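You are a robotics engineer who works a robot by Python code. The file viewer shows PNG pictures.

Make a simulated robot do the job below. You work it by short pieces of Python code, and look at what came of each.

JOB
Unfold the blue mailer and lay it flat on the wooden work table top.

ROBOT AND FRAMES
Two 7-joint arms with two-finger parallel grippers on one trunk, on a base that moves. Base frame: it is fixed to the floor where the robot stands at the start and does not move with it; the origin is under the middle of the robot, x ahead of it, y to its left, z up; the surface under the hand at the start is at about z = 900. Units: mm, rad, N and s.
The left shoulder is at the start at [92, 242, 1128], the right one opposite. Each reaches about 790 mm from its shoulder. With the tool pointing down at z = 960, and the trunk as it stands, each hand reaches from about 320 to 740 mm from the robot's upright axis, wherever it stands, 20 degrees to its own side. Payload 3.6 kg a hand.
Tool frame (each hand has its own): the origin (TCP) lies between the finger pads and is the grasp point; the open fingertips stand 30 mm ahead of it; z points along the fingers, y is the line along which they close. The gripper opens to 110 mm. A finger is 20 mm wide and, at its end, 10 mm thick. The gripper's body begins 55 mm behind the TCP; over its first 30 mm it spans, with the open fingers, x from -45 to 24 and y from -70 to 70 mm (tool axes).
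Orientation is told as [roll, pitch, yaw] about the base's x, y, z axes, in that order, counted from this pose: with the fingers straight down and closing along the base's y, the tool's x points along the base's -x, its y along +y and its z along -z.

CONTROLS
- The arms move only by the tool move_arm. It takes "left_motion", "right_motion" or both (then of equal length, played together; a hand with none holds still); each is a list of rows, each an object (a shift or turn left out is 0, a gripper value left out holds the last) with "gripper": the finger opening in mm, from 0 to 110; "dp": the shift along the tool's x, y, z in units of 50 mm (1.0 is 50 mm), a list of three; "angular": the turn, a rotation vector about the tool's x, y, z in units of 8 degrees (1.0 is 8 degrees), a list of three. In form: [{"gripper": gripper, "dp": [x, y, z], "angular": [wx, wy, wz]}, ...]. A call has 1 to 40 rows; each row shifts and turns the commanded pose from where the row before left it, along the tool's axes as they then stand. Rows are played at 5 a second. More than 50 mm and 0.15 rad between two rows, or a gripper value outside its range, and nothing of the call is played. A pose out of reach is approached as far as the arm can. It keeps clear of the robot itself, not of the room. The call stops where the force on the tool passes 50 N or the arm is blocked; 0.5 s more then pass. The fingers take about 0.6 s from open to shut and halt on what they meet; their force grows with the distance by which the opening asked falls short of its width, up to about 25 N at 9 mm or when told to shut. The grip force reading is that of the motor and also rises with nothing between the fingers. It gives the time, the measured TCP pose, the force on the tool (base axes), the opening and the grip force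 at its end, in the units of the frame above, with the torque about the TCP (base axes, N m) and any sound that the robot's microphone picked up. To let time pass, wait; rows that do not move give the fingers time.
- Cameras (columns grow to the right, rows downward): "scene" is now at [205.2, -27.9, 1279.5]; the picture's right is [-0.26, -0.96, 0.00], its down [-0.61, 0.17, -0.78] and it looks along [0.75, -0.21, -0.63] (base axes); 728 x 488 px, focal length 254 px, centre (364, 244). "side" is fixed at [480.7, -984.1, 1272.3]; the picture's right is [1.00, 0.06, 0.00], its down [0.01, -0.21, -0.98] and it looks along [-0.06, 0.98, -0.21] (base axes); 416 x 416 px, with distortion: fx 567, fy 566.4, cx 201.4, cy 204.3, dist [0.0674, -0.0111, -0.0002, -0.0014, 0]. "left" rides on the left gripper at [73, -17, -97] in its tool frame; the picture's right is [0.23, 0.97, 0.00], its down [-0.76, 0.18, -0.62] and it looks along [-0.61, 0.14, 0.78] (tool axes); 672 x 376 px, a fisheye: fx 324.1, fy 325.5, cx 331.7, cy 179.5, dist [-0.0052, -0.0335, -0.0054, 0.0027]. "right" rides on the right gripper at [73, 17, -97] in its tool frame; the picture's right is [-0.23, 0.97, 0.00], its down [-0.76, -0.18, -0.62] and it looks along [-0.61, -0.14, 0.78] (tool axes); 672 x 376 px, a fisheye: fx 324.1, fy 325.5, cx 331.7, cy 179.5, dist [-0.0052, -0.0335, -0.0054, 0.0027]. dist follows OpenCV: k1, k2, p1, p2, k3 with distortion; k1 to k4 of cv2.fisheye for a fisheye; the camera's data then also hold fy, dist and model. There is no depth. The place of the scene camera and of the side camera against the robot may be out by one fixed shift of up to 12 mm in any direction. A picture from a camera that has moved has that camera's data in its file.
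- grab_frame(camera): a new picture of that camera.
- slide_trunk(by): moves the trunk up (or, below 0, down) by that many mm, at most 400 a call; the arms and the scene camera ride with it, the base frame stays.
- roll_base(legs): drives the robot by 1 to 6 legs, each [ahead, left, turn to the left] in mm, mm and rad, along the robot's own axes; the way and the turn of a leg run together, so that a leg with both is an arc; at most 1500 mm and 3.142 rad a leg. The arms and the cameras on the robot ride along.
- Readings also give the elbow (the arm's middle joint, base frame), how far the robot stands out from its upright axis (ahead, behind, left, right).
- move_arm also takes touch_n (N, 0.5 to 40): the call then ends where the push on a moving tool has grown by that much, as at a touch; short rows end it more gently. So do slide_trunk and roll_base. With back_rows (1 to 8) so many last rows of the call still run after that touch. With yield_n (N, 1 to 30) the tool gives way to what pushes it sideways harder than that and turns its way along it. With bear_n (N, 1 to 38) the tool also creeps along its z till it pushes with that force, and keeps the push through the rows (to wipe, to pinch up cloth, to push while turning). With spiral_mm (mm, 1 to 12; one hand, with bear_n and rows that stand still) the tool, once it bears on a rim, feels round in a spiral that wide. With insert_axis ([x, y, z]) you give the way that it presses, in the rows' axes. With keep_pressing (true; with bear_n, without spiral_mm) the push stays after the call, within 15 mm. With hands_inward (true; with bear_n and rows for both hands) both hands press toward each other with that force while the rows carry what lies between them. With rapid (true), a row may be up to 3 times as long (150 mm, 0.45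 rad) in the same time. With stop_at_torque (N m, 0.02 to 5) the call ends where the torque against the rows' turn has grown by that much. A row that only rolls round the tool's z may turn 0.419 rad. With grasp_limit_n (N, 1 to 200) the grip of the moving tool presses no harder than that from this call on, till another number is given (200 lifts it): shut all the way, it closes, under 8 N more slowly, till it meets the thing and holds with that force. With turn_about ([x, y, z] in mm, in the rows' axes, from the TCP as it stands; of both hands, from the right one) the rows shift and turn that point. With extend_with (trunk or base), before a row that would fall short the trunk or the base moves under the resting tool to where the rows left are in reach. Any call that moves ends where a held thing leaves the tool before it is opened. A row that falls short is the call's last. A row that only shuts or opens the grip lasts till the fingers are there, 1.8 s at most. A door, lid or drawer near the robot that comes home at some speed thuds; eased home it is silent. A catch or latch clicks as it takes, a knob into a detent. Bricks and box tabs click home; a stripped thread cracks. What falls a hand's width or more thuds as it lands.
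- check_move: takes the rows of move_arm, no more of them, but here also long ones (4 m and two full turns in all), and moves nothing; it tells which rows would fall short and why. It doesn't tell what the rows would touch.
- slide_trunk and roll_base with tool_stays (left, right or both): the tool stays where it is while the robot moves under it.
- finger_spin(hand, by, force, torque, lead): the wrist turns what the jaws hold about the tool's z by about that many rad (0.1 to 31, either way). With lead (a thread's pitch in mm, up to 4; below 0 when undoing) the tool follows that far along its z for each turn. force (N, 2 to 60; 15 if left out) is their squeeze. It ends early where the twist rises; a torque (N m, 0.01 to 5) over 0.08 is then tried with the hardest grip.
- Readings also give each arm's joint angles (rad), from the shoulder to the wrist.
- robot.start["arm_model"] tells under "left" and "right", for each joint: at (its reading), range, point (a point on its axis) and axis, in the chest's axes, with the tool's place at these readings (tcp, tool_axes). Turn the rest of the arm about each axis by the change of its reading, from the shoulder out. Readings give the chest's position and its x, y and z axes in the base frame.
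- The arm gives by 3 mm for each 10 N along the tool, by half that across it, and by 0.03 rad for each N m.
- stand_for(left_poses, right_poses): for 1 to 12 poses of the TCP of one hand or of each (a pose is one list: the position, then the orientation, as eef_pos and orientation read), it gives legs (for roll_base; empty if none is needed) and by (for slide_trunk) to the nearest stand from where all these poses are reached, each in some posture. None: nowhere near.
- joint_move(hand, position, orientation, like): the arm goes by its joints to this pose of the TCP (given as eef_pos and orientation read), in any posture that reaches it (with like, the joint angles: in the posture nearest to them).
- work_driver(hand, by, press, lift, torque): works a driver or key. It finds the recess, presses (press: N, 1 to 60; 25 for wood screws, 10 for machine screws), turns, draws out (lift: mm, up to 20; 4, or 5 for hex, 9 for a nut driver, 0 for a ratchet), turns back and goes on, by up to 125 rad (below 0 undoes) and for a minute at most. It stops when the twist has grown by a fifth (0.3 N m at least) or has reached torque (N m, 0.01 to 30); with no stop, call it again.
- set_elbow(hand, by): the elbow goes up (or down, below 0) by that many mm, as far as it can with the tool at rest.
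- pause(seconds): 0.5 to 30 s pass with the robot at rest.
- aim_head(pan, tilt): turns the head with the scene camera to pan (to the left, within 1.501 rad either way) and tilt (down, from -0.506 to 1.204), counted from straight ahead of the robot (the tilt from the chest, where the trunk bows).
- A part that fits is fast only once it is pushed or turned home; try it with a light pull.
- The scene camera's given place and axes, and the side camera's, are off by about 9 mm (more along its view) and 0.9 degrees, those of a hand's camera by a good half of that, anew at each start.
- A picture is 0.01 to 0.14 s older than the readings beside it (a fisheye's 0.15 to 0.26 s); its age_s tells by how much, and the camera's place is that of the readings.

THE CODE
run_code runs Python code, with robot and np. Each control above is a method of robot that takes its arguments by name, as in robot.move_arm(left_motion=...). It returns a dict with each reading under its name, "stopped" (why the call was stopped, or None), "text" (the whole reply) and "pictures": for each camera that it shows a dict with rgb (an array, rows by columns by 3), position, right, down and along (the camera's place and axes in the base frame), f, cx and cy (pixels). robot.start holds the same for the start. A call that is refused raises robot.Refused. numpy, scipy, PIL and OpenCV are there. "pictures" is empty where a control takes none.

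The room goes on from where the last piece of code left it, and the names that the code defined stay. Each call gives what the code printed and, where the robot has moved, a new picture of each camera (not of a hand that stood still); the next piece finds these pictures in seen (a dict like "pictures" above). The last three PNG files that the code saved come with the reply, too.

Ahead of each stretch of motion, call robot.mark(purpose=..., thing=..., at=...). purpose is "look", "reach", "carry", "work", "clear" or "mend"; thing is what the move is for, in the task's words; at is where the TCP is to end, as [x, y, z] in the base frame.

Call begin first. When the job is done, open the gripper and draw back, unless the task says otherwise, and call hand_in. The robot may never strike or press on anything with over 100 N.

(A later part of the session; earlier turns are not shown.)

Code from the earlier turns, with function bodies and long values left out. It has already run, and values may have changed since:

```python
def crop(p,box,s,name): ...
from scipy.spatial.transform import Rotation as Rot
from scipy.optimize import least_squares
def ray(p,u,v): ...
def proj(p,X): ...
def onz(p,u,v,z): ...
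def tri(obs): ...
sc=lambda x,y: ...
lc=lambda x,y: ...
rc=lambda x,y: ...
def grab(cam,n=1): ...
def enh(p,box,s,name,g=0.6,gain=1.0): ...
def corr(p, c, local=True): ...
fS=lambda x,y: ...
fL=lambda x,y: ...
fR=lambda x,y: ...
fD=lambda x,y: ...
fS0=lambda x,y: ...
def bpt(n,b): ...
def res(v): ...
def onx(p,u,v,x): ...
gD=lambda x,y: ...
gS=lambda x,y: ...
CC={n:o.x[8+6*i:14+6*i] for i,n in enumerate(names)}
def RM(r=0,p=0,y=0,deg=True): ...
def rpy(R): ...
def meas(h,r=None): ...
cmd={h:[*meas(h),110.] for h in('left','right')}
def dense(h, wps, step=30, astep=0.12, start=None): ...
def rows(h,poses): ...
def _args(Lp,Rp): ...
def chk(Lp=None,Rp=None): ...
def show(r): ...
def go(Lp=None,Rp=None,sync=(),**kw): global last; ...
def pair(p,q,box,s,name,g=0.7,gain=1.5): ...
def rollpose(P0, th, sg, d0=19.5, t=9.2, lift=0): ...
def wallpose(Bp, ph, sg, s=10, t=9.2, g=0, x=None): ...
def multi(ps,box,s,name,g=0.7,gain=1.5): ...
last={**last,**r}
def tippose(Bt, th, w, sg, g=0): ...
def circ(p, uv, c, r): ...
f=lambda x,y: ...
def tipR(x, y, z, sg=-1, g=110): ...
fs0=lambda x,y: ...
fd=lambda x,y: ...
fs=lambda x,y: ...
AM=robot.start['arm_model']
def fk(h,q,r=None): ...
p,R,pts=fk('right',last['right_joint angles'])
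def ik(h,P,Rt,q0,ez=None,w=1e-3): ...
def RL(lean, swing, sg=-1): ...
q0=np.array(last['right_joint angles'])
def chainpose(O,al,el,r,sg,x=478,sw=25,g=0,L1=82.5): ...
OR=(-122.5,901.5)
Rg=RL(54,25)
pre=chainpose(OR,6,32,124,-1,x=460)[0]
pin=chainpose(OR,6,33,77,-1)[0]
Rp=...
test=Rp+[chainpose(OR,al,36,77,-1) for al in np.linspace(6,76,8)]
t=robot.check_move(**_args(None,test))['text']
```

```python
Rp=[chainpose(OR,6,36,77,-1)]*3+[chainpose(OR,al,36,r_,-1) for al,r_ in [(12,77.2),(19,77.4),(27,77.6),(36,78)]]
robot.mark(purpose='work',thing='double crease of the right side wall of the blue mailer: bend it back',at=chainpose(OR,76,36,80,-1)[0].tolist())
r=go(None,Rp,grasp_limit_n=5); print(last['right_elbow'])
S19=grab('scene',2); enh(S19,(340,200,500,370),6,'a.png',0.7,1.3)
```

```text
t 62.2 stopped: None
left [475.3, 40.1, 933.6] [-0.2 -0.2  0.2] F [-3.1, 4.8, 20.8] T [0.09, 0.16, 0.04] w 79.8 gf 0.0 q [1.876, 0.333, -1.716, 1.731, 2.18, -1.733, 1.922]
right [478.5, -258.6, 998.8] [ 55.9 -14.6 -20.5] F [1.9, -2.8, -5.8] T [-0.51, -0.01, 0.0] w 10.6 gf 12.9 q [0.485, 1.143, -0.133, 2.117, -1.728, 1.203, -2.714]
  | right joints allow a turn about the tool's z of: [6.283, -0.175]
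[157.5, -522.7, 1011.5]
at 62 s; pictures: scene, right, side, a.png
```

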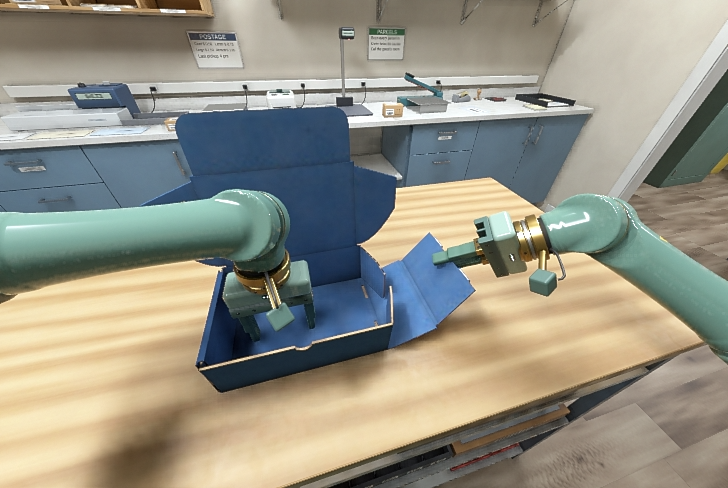

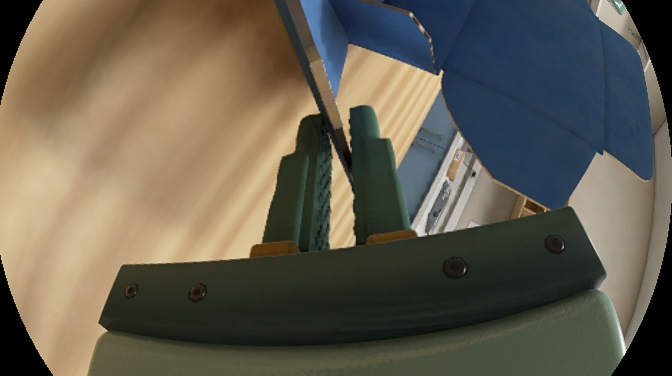

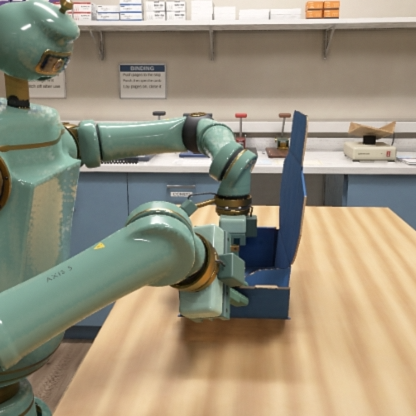

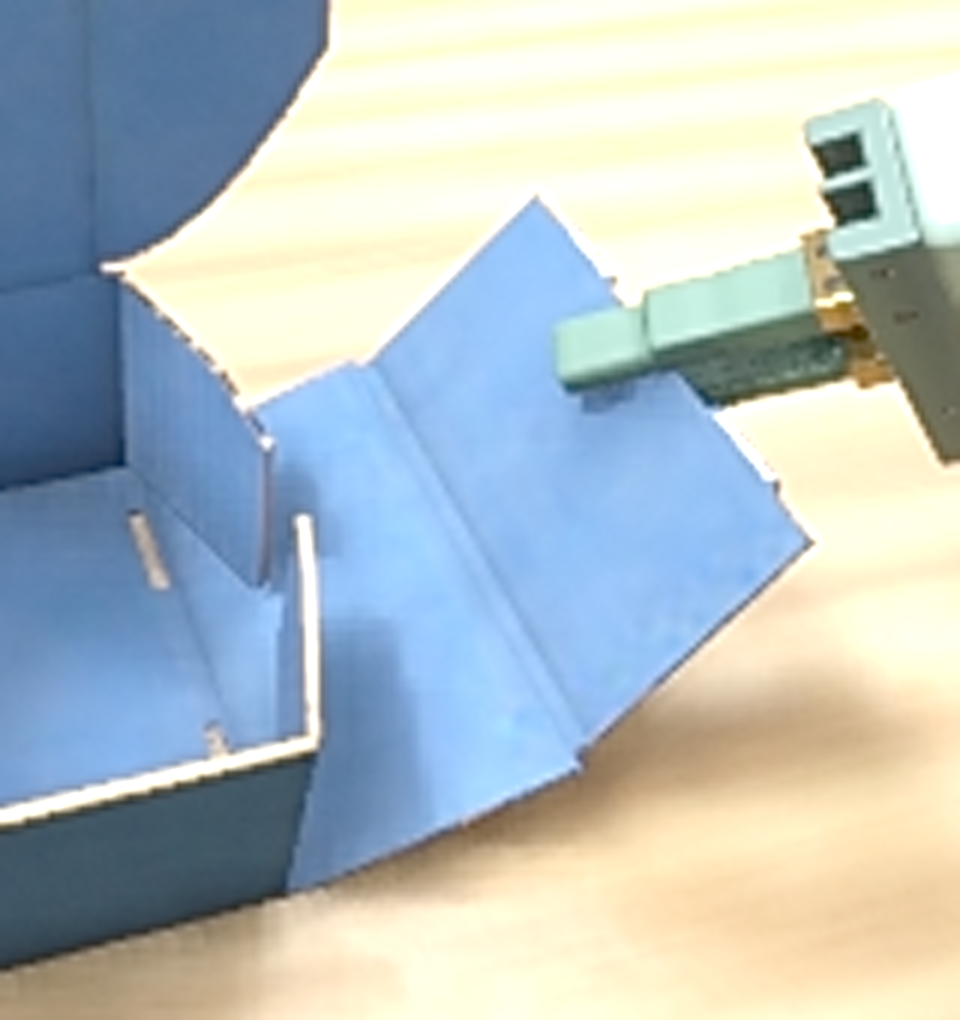

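```python
robot.mark(purpose='mend',thing='right side wall of the blue mailer: ease it off the ears',at=chainpose(OR,6,36,78,-1)[0].tolist())
r=go(None,[chainpose(OR,al,36,78,-1) for al in (28,20,12,6)])
PIV=np.array([132.5,900.])
def tilt(yz,gam,piv=PIV,sg=-1):
    # roll about the pivot so that the side sg rises
    g=np.radians(gam); d=np.array(yz)-piv; u=sg*d[0]
    return np.array([piv[0]+sg*(u*np.cos(g)-d[1]*np.sin(g)),piv[1]+u*np.sin(g)+d[1]*np.cos(g)])
q0=np.array(last['right_joint angles'])
for sw in (25,40):
  for gam,bh,el in [(48,4,12),(22,-24,14),(56,4,20)]:
    P=chainpose(tilt(OR,gam),gam+bh,el,79,-1,sw=sw)
    q,e,ea,elb=ik('right',P[0],P[1],q0,ez=1020); print(sw,gam,P[0],np.round(q,2).tolist(),round(e,1),round(ea,1),elb)
ql=np.array(last['left_joint angles'])
for gam in (0,25,48,56):
    yz=tilt((128,990),gam); q,e,ea,elb=ik('left',np.array([485,*yz]),RM(-gam),ql,ez=1100); print(gam,yz,np.round(q,2).tolist(),round(e,1),round(ea,1),elb)
S20=grab('scene',3); enh(S20,(180,220,500,400),4.5,'a.png',0.7,1.3)
L20=grab('left',3); enh(L20,(420,0,672,330),3.3,'b.png',0.7,2)
```

```text
t 63.7 stopped: None
left [475.4, 40.0, 933.2] [ 0.1 -0.2  0.1] F [-1.6, 3.3, 20.1] T [0.18, 0.11, 0.04] w 79.9 gf 0.1 q [1.876, 0.332, -1.717, 1.73, 2.182, -1.735, 1.922]
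right [479.1, -274.6, 958.6] [ 56.3 -14.7 -20.7] F [1.9, -5.6, 1.1] T [-0.25, 0.05, -0.01] w 3.5 gf 6.7 q [0.335, 1.133, -0.089, 2.065, -1.684, 1.134, -2.84]
  | right joints allow a turn about the tool's z of: [6.283, -0.175]
25 48 [ 478.  -170.6 1175.4] [1.0, 0.96, -0.28, 2.17, -1.66, 1.1, -2.15] 0.0 0.0 [ 244.2 -492.7 1019.9]
25 22 [ 478.  -268.9 1013.8] [0.26, 1.2, -0.06, 2.02, -1.08, 0.91, -3.0] 0.0 0.0 [ 127.5 -532.6 1017.5]
25 56 [ 478.  -129.3 1214.9] [1.23, 0.6, -0.23, 2.13, -2.13, 1.66, -2.15] 0.0 0.0 [ 330.  -413.  1020.2]
40 48 [ 478.  -170.6 1175.4] [0.96, 0.99, -0.27, 2.36, -2.09, 1.03, -1.73] 0.0 0.0 [ 234.2 -498.5 1019.9]
40 22 [ 478.  -268.9 1013.8] [-0.02, 1.21, 0.14, 2.2, -1.27, 0.52, -2.64] 0.0 0.0 [  96.7 -535.7 1019.9]
40 56 [ 478.  -129.3 1214.9] [1.23, 0.62, -0.28, 2.3, -2.44, 1.65, -1.92] 0.0 0.0 [ 326.4 -417.9 1020.1]
0 [128. 990.] [1.63, 0.55, -1.23, 1.83, 2.4, -2.36, 2.13] 0.0 0.0 [ 369.8  381.3 1100.2]
25 [166.5 983.5] [1.59, 0.89, -1.26, 1.91, 2.27, -1.68, 1.51] 0.0 0.0 [ 306.   467.3 1100.1]
48 [196.4 963.6] [1.56, 1.11, -1.43, 1.85, 2.5, -1.21, 0.86] 0.0 0.0 [ 251.8  508.6 1100. ]
56 [204.6 954.1] [1.57, 1.15, -1.53, 1.81, 2.69, -1.12, 0.6] 0.0 0.0 [ 242.   514.2 1099.9]
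at 64 s; pictures: scene, right, side, a.png, b.png
```

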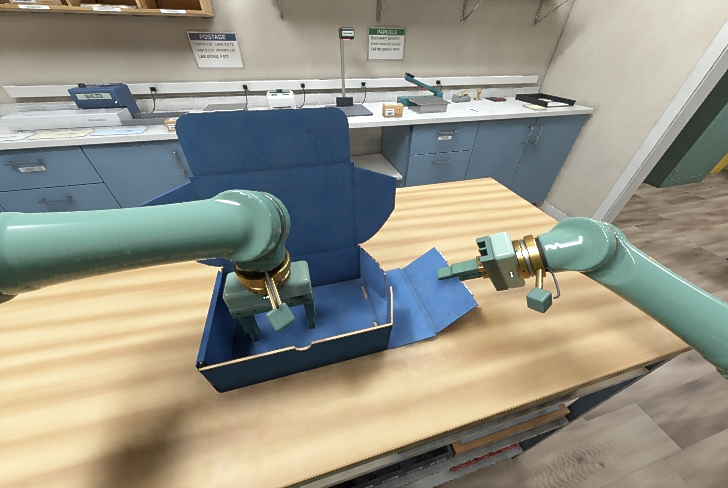

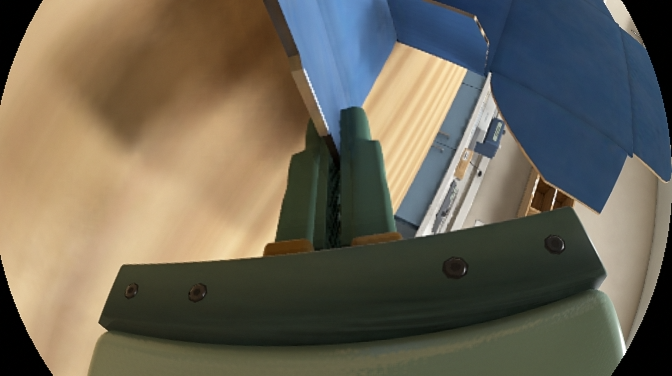

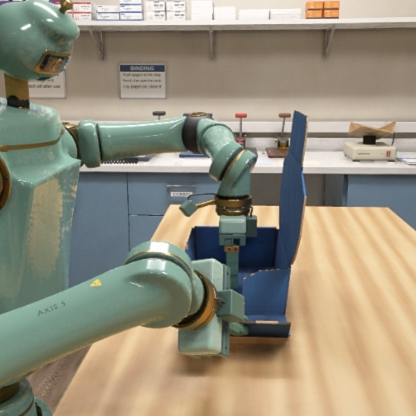

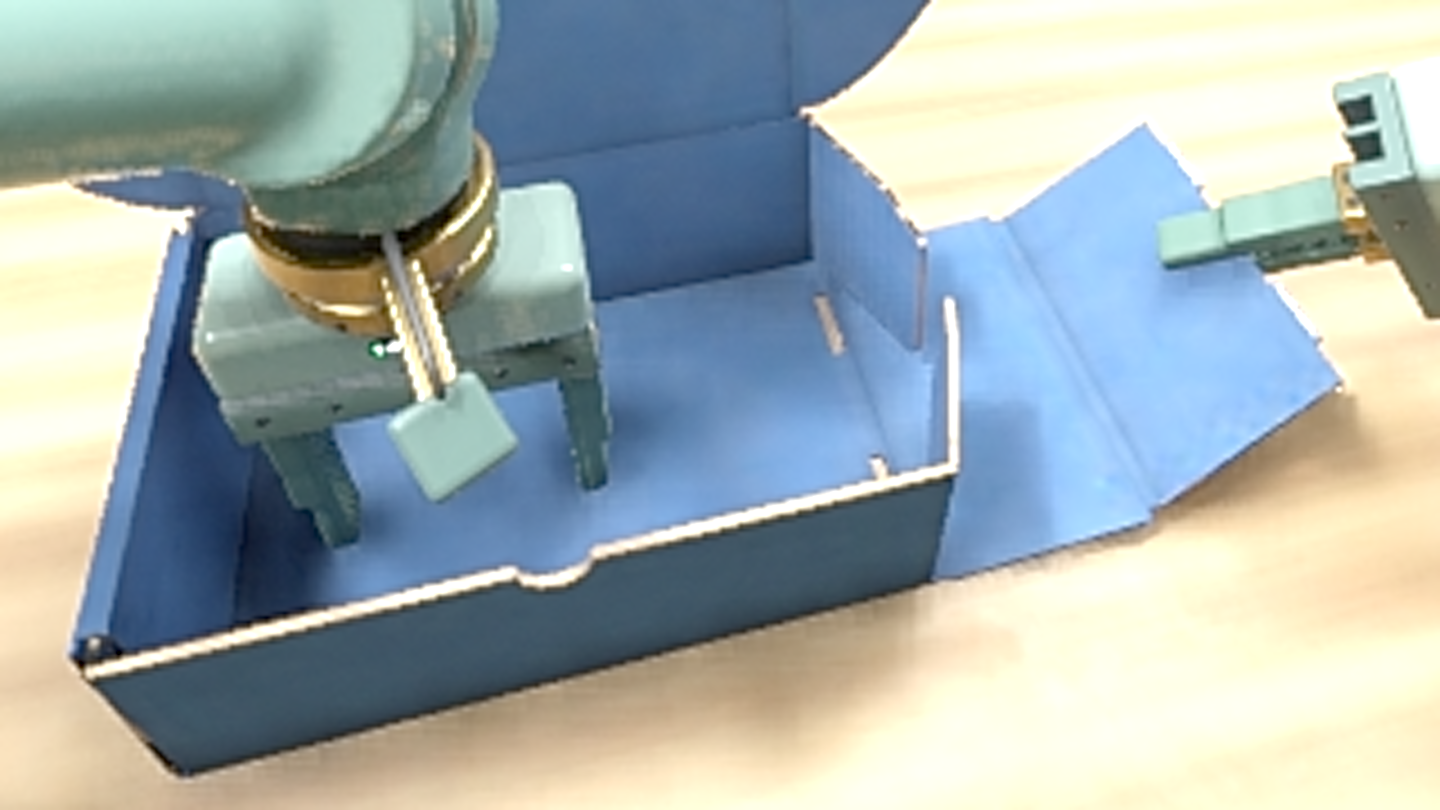

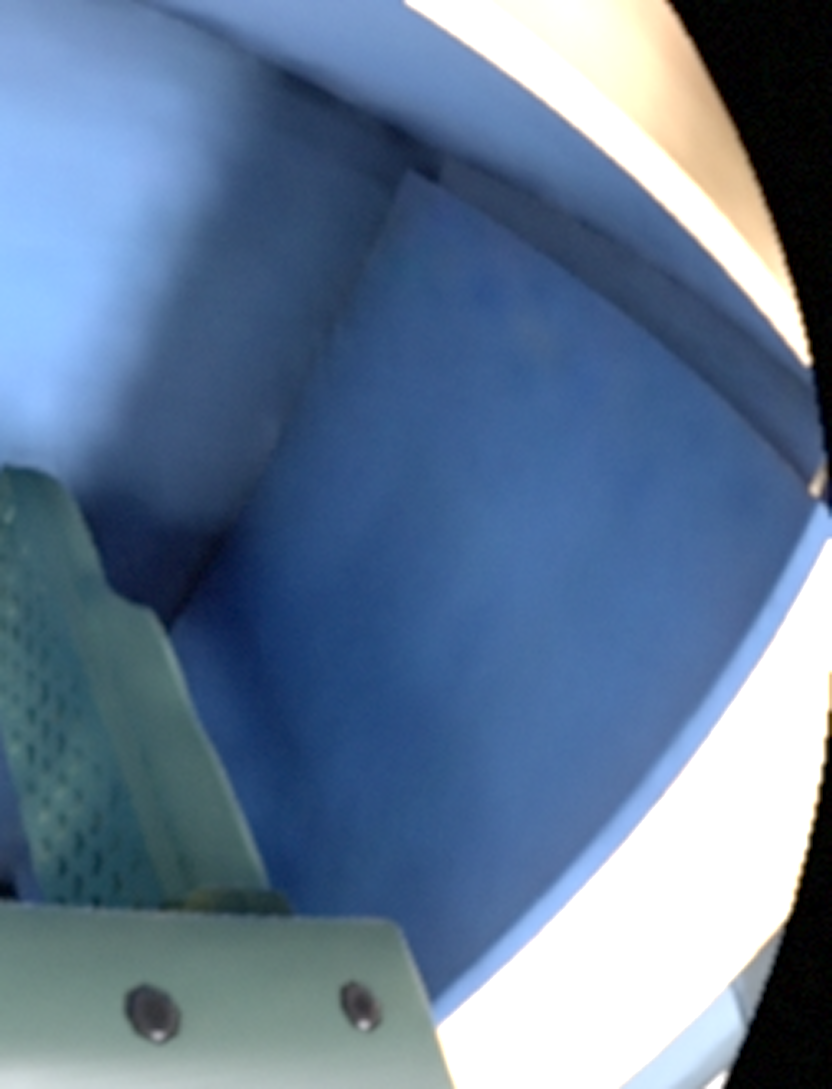

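```python
cmd['left']=[meas('left')[0]-[0,0,8.5],meas('left')[1],80]
robot.mark(purpose='reach',thing='left side wall of the blue mailer',at=[480,127,1025])
Lp=dense('left',[(None,None,None,1),((476,45,985),RM(),62,3),((478,80,1030),None,44,2),((480,127,1028),None,30,2)])
Rp=dense('right',[(None,None,30,1),(cmd['right'][0]+[0,2,6],None,56,2)])
r=go(Lp,Rp); print(cmd['left'][0])
S21=grab('scene',3); enh(S21,(340,200,500,370),6,'a.png',0.7,1.3)
```

```text
t 67.5 stopped: None
left [481.0, 125.8, 1027.9] [-0.1  0.2  0.1] F [0.2, 0.7, -0.3] T [-0.04, 0.01, 0.02] w 29.7 gf 0.1 q [2.093, 0.576, -1.693, 1.812, 2.457, -1.897, 1.829]
right [478.0, -272.1, 964.8] [ 56.7 -14.1 -20.3] F [0.6, 0.5, 0.1] T [0.0, 0.0, 0.0] w 55.6 gf 0.1 q [0.358, 1.136, -0.094, 2.068, -1.674, 1.15, -2.831]
  | left joints allow a turn about the tool's z of: [5.411, -1.92]
  | right joints allow a turn about the tool's z of: [6.283, -0.175]
[ 480.  127. 1028.]
at 68 s; pictures: scene, right, left, side, a.png
```

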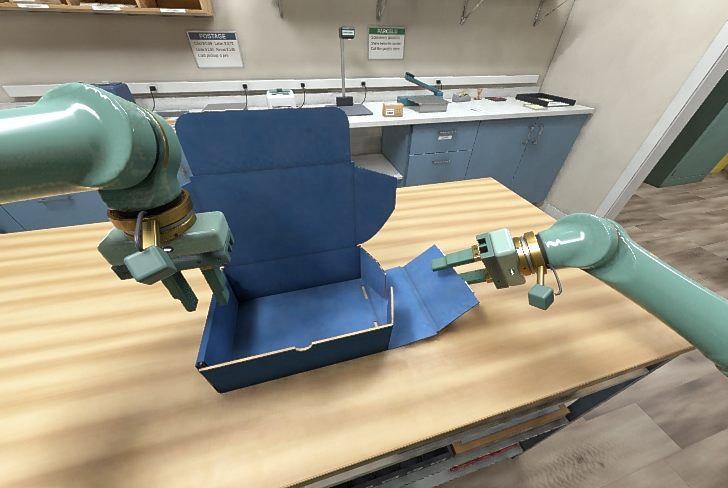

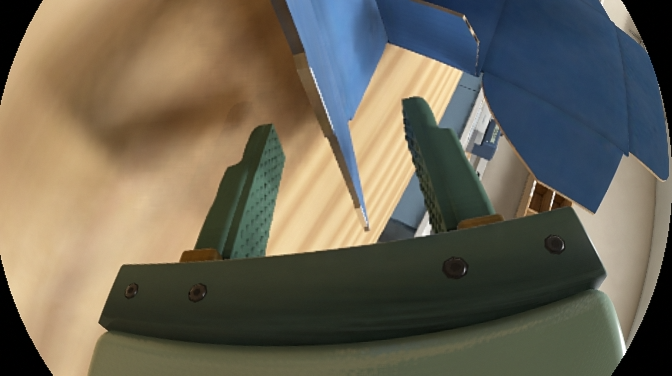

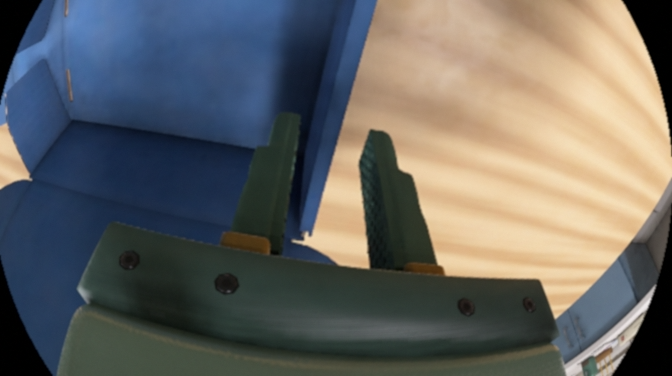

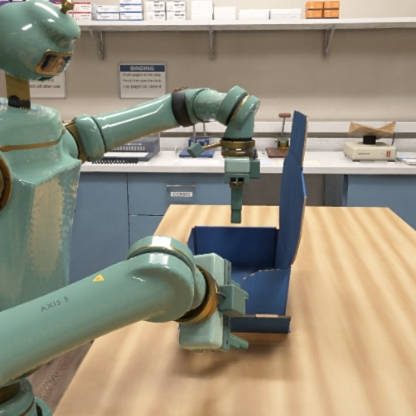

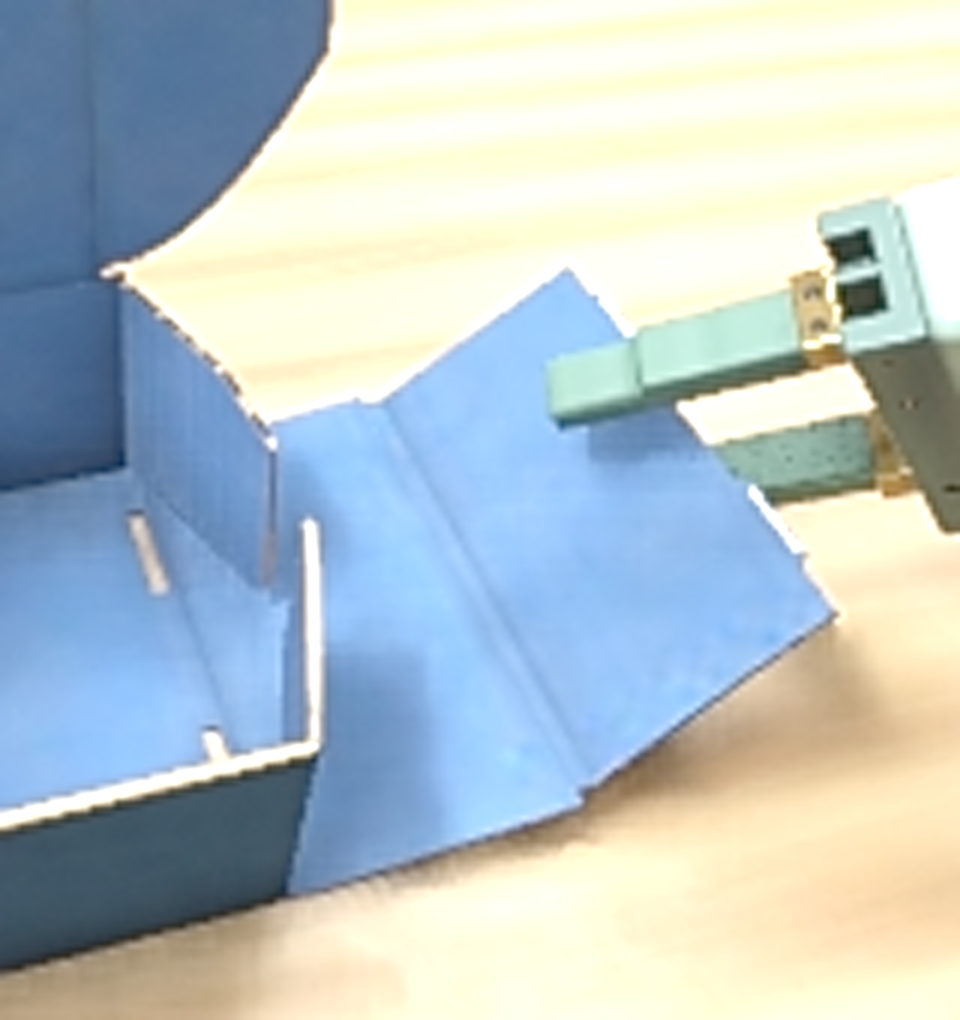

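```python
L21=grab('left',3); Lc=corr(L21,CC['left'])
enh(L21,(220,0,440,260),4,'a.png',0.7,1.4)
for uv in [(377,0),(356,0),(314,230),(302,230)]: print(onz(Lc,*uv,983.6))
tp=meas('left')[0]
print(proj(Lc,[tp+[-10,-15,-30],tp+[10,-15,-30],tp+[-10,15,-30],tp+[10,15,-30]]))
Sc=corr(S21,CC['scene']); f=lambda x,y:(340+x/6-.5,200+y/6-.5)
print('edge',onx(Sc,*f(838,613),404),'H1',onx(Sc,*f(582,803),398.5),'base',onz(Sc,*f(290,893),901))
print(meas('right')[0]-cmd['right'][0])
```

```text
[419.  133.5 983.6]
[421.3 124.9 983.6]
[559.5 133.7 983.6]
[561.3 126.2 983.6]
[[298.5 109. ]
 [291.5 146.8]
 [365.2 122.2]
 [353.7 158.3]]
edge [ 404.  -271.4  964.6] H1 [ 398.5 -204.2  910.4] base [ 399.4 -119.6  901. ]
[ 0.  -0.4  0.5]
at 68 s; pictures: a.png
```

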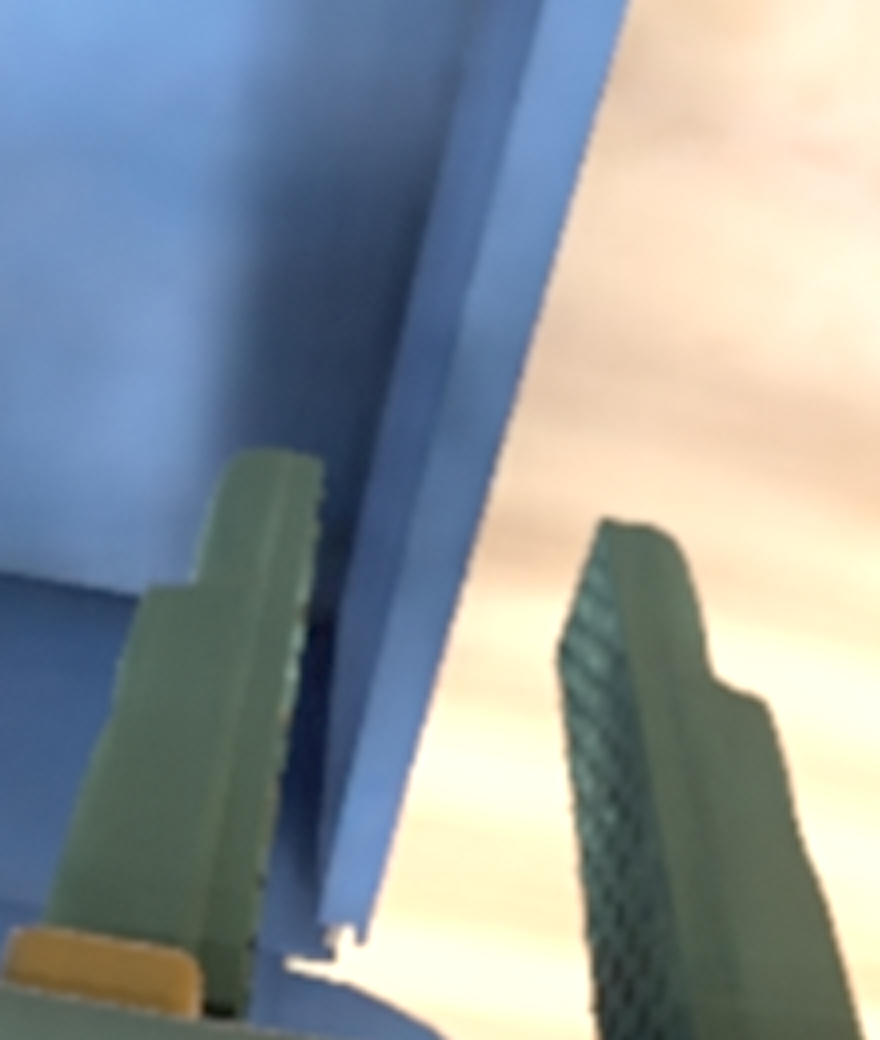

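```python
robot.mark(purpose='reach',thing='left side wall of the blue mailer',at=[480,128,985])
Lp=dense('left',[((480,128.3,985),None,22,3),(None,None,0,2)])
Rp=dense('right',[(chainpose(OR,6,36,77,-1)[0],None,4.5,4)])
r=go(Lp,Rp)
def both(gam,bh,el,g=4.5,lift=2):
    l=lift*min(1,gam/6)
    yz=tilt((128.3,985),gam)
    return (np.array([480,yz[0],yz[1]+l]),RM(-gam),0), chainpose(tilt(OR,gam)+[0,l],gam+bh,el,77,-1,g=g)
up=[(1.5,5,35),(5,4,33),(10,3,31),(15,3,28),(20,4,25),(25,5,22),(30,7,19),(34,8,17),(38,9,15),(41,10,13.5),(43,10,13)]
dn=[(43,10,13),(41,6,13.5),(37,1,15),(32,-4,17),(27,-8,19),(22,-9,21),(19,-4,22),(16,2,22)]
Lp,Rp=map(list,zip(*[both(*a) for a in up+dn]))
chk(Lp,Rp); print([round(float(np.linalg.norm(a[0]-b[0]))) for a,b in zip(Rp,Rp[1:])])
```

```text
t 69.5 stopped: None
left [480.9, 127.3, 984.3] [0.  0.5 0.1] F [-0.8, 1.1, 1.8] T [0.01, -0.08, 0.04] w 9.3 gf 25.0 q [1.991, 0.59, -1.689, 1.848, 2.337, -1.85, 1.831]
right [479.4, -273.2, 958.5] [ 56.5 -14.3 -20.3] F [-0.7, 0.7, 0.7] T [-0.05, 0.0, -0.01] w 28.0 gf 0.2 q [0.339, 1.136, -0.086, 2.07, -1.67, 1.14, -2.841]
  | left joints allow a turn about the tool's z of: [5.411, -1.745]
  | right joints allow a turn about the tool's z of: [6.283, -0.175]
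every row is in reach
[18, 26, 26, 27, 27, 29, 23, 23, 17, 11, 0, 17, 29, 35, 33, 28, 9, 9]
at 70 s; pictures: scene, right, left, side
```

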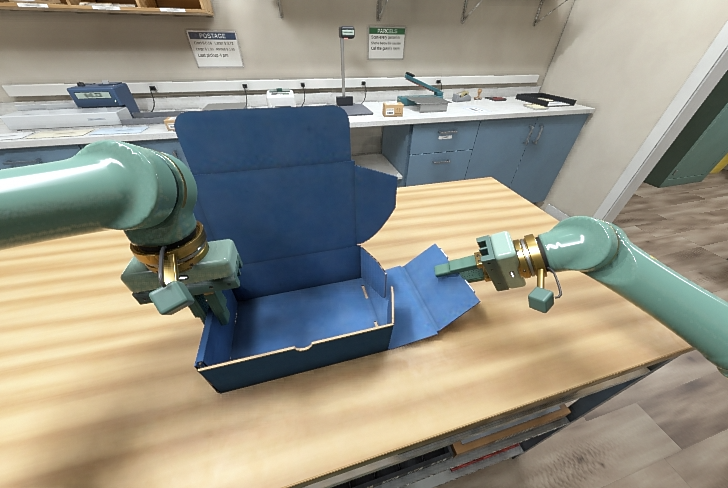

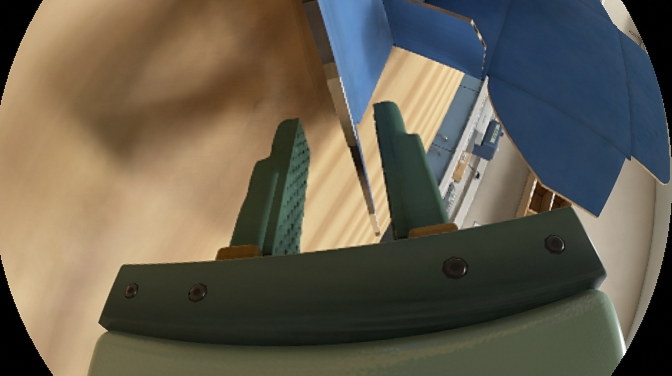

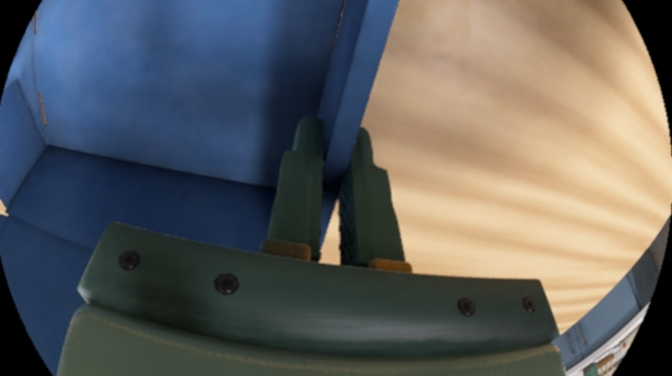

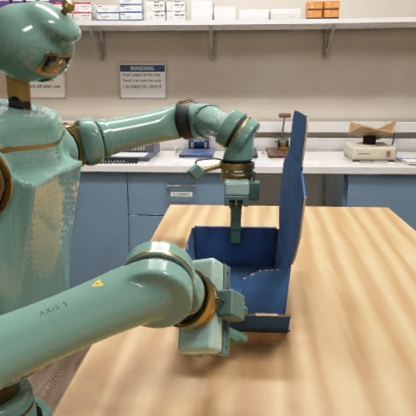

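```python
robot.mark(purpose='work',thing='double crease of the right side wall of the blue mailer: bend it back',at=Rp[len(up)-1][0].tolist())
Lu,Ru=map(list,zip(*[both(*a) for a in [(0,6,36)]+up]))
r=go(Lu,Ru,grasp_limit_n=200)
```

```text
t 73.1 stopped: None
left [479.8, 186.5, 967.5] [-42.9   0.3  -0.2] F [-0.1, -0.7, -1.6] T [-0.07, 0.02, -0.02] w 9.3 gf 25.0 q [1.524, 1.08, -1.328, 1.902, 2.393, -1.309, 1.052]
right [478.5, -184.9, 1162.7] [ 78.2  -5.4 -24.1] F [-0.2, 1.2, -0.7] T [-0.12, 0.03, 0.04] w 4.7 gf 2.8 q [0.927, 0.962, -0.206, 2.159, -1.634, 1.147, -2.232]
  | left joints allow a turn about the tool's z of: [5.061, -2.443]
  | right joints allow a turn about the tool's z of: [5.934, -0.698]
at 73 s; pictures: scene, right, left, side
```

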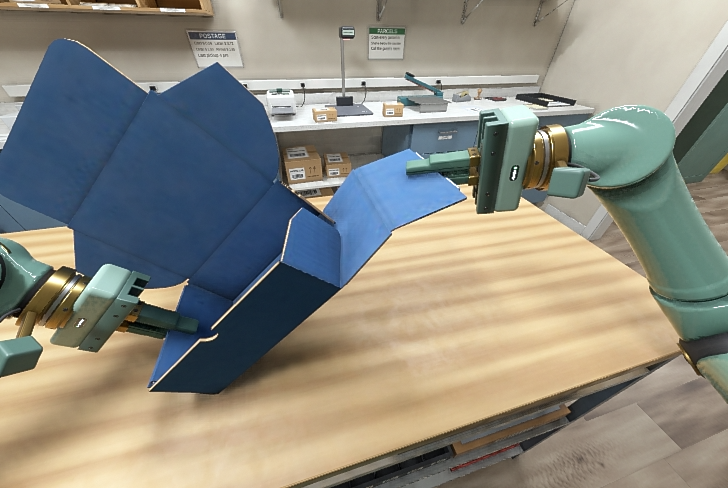

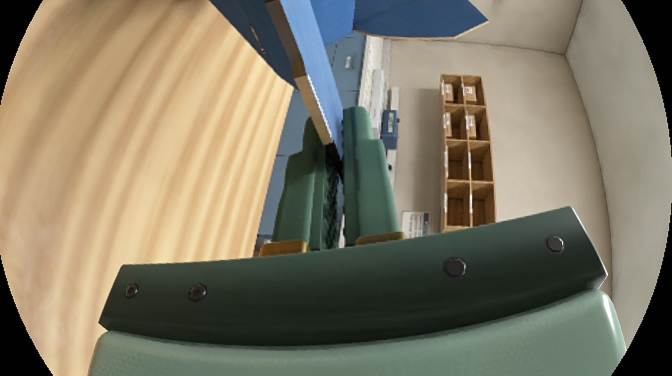

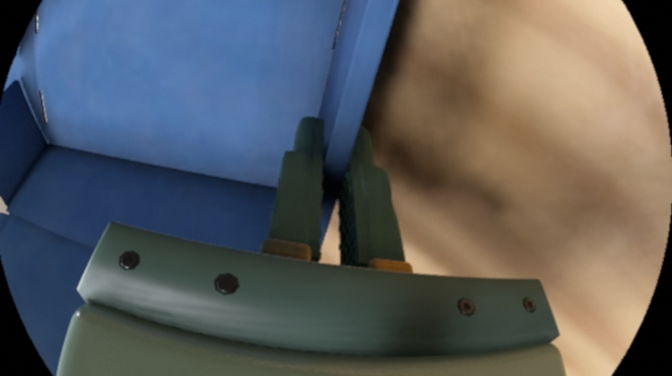

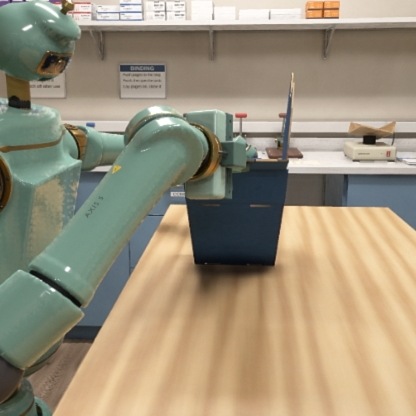

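```python
S22=grab('scene',3); enh(S22,(300,130,480,300),7,'a.png',0.7,1.3)
Sc=corr(S22,CC['scene'])
pts=[onx(Sc,*uv,x) for uv,x in [((342,288),399),((391,234),399),((392,230),402),((467,198),404)]]
print(np.array(pts))
ang=lambda a,b,sg=-1:np.degrees(np.arctan2(b[2]-a[2],sg*(b[1]-a[1])))
print(ang(pts[0],pts[1]),ang(pts[2],pts[3]))
```

```text
[[ 399.   -51.8 1067.6]
 [ 399.  -106.1 1134.4]
 [ 402.  -108.1 1137. ]
 [ 404.  -189.7 1161.6]]
50.90427824016957 16.751791514364072
at 73 s; pictures: a.png
```

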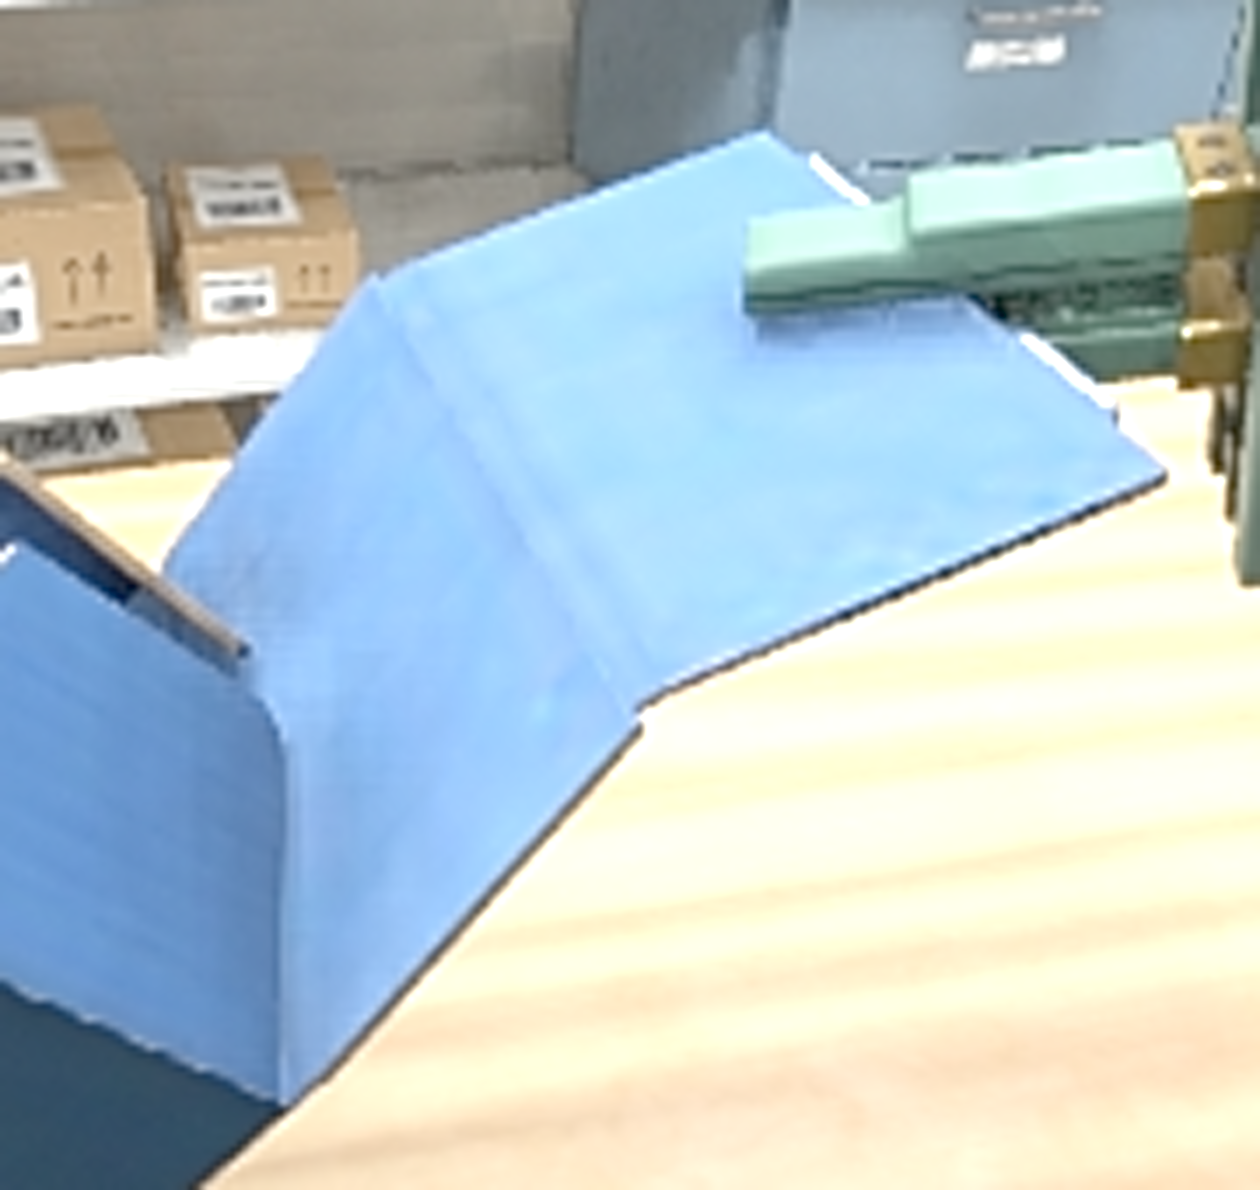

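```python
dn=[(43,10,10),(43,11,8),(41,7,11),(37,1,14),(32,-4,17),(27,-8,19),(22,-10,20),(19,-5,19),(16,0,18,30),(16,0,17,60)]
Ld,Rd=map(list,zip(*[both(*a) for a in dn]))
robot.mark(purpose='work',thing='creases of the right side wall of the blue mailer: bend them back',at=Rd[-1][0].tolist())
r=go(Ld,Rd)
S23=grab('scene',3); enh(S23,(330,190,510,350),7,'a.png',0.7,1.3)
```

```text
t 75.7 stopped: None
left [480.6, 152.3, 984.3] [-15.9   0.2  -0.2] F [0.2, -0.1, 0.1] T [0.17, 0.03, 0.0] w 9.3 gf 24.9 q [1.833, 0.815, -1.525, 1.918, 2.274, -1.669, 1.6]
right [478.9, -273.1, 1020.6] [ 74.5  -7.2 -23.9] F [-0.4, 0.1, -0.9] T [0.0, -0.01, 0.01] w 59.7 gf 0.1 q [0.302, 1.0, 0.103, 2.023, -1.443, 1.185, -2.871]
  | left joints allow a turn about the tool's z of: [5.236, -2.094]
  | right joints allow a turn about the tool's z of: [6.283, 0.0]
at 76 s; pictures: scene, right, left, side, a.png
```

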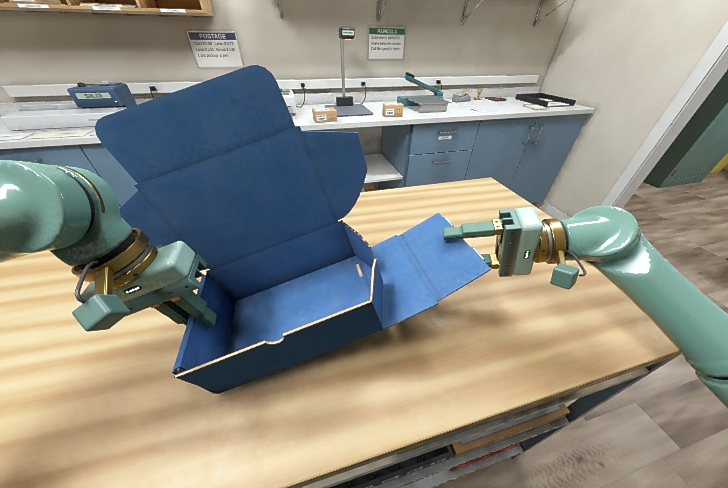

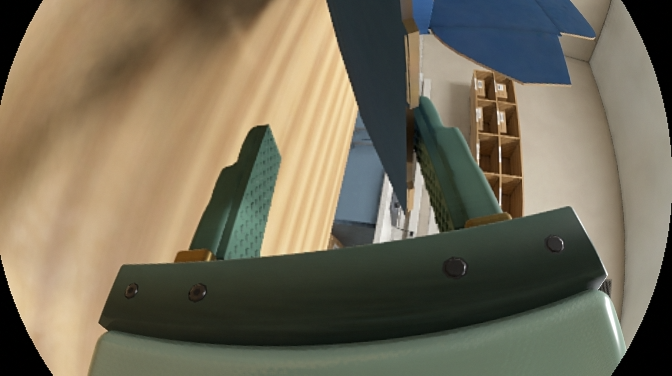

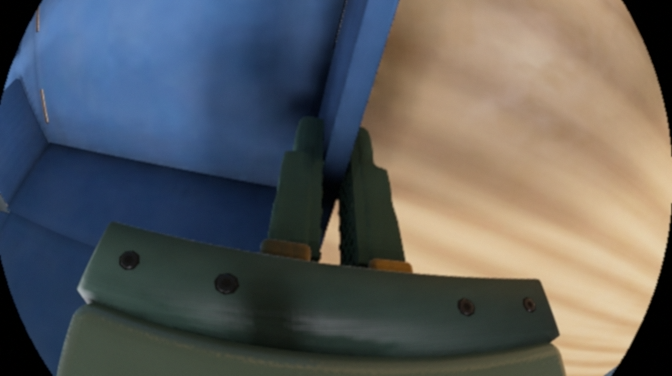

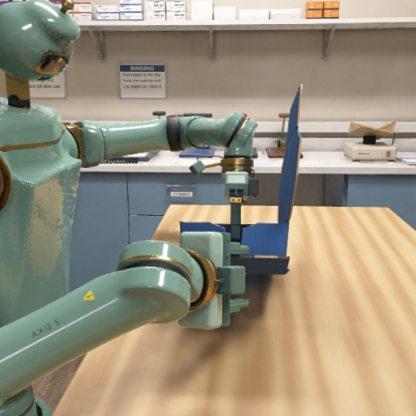

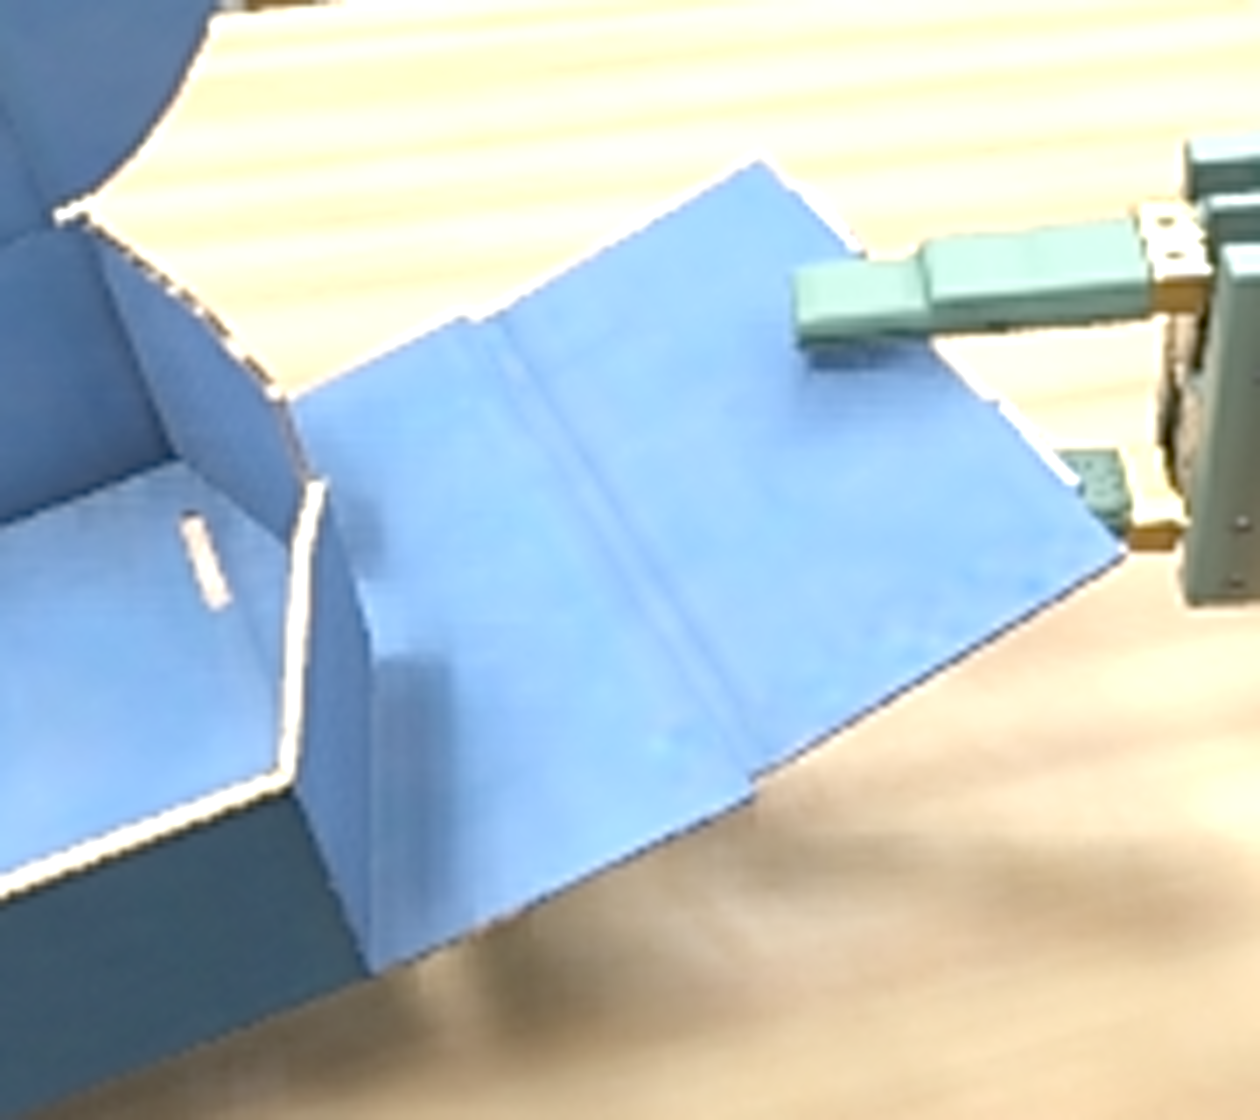

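```python
def wallang(p,P,s,x0,y0,sg=-1,xs=(399,399,403,404)):
    c=corr(p,CC['scene']); pts=[onx(c,x0+a/s-.5,y0+b/s-.5,x) for (a,b),x in zip(P,xs)]
    print(np.array(pts)); print('outer',ang(pts[0],pts[1],sg),'inner',ang(pts[2],pts[3],sg),'len',np.linalg.norm(pts[1]-pts[0]),np.linalg.norm(pts[3]-pts[2]))
wallang(S23,[(375,972),(755,795),(765,772),(1127,555)],7,330,190)
r=go(None,dense('right',[(None,None,100,2)]))
S24=grab('scene',3); enh(S24,(330,190,510,350),7,'a.png',0.7,1.3)
```

```text
[[ 399.  -107.8  963.8]
 [ 399.  -188.6  995.2]
 [ 403.  -192.7  996.4]
 [ 404.  -264.5 1040.2]]
outer 21.27007101582574 inner 31.402954833222562 len 86.62575970106039 84.14796679550528
t 76.7 stopped: None
left [480.4, 152.5, 984.4] [-15.9   0.2  -0.2] F [0.1, -0.1, -0.9] T [0.17, 0.03, 0.0] w 9.3 gf 25.2 q [1.833, 0.815, -1.525, 1.918, 2.274, -1.669, 1.6]
right [479.1, -272.9, 1020.6] [ 74.5  -7.2 -23.9] F [0.4, 0.0, -0.3] T [0.01, 0.01, 0.0] w 99.9 gf 0.0 q [0.304, 1.002, 0.099, 2.021, -1.445, 1.185, -2.869]
  | right joints allow a turn about the tool's z of: [6.283, 0.0]
at 77 s; pictures: scene, right, side, a.png
```

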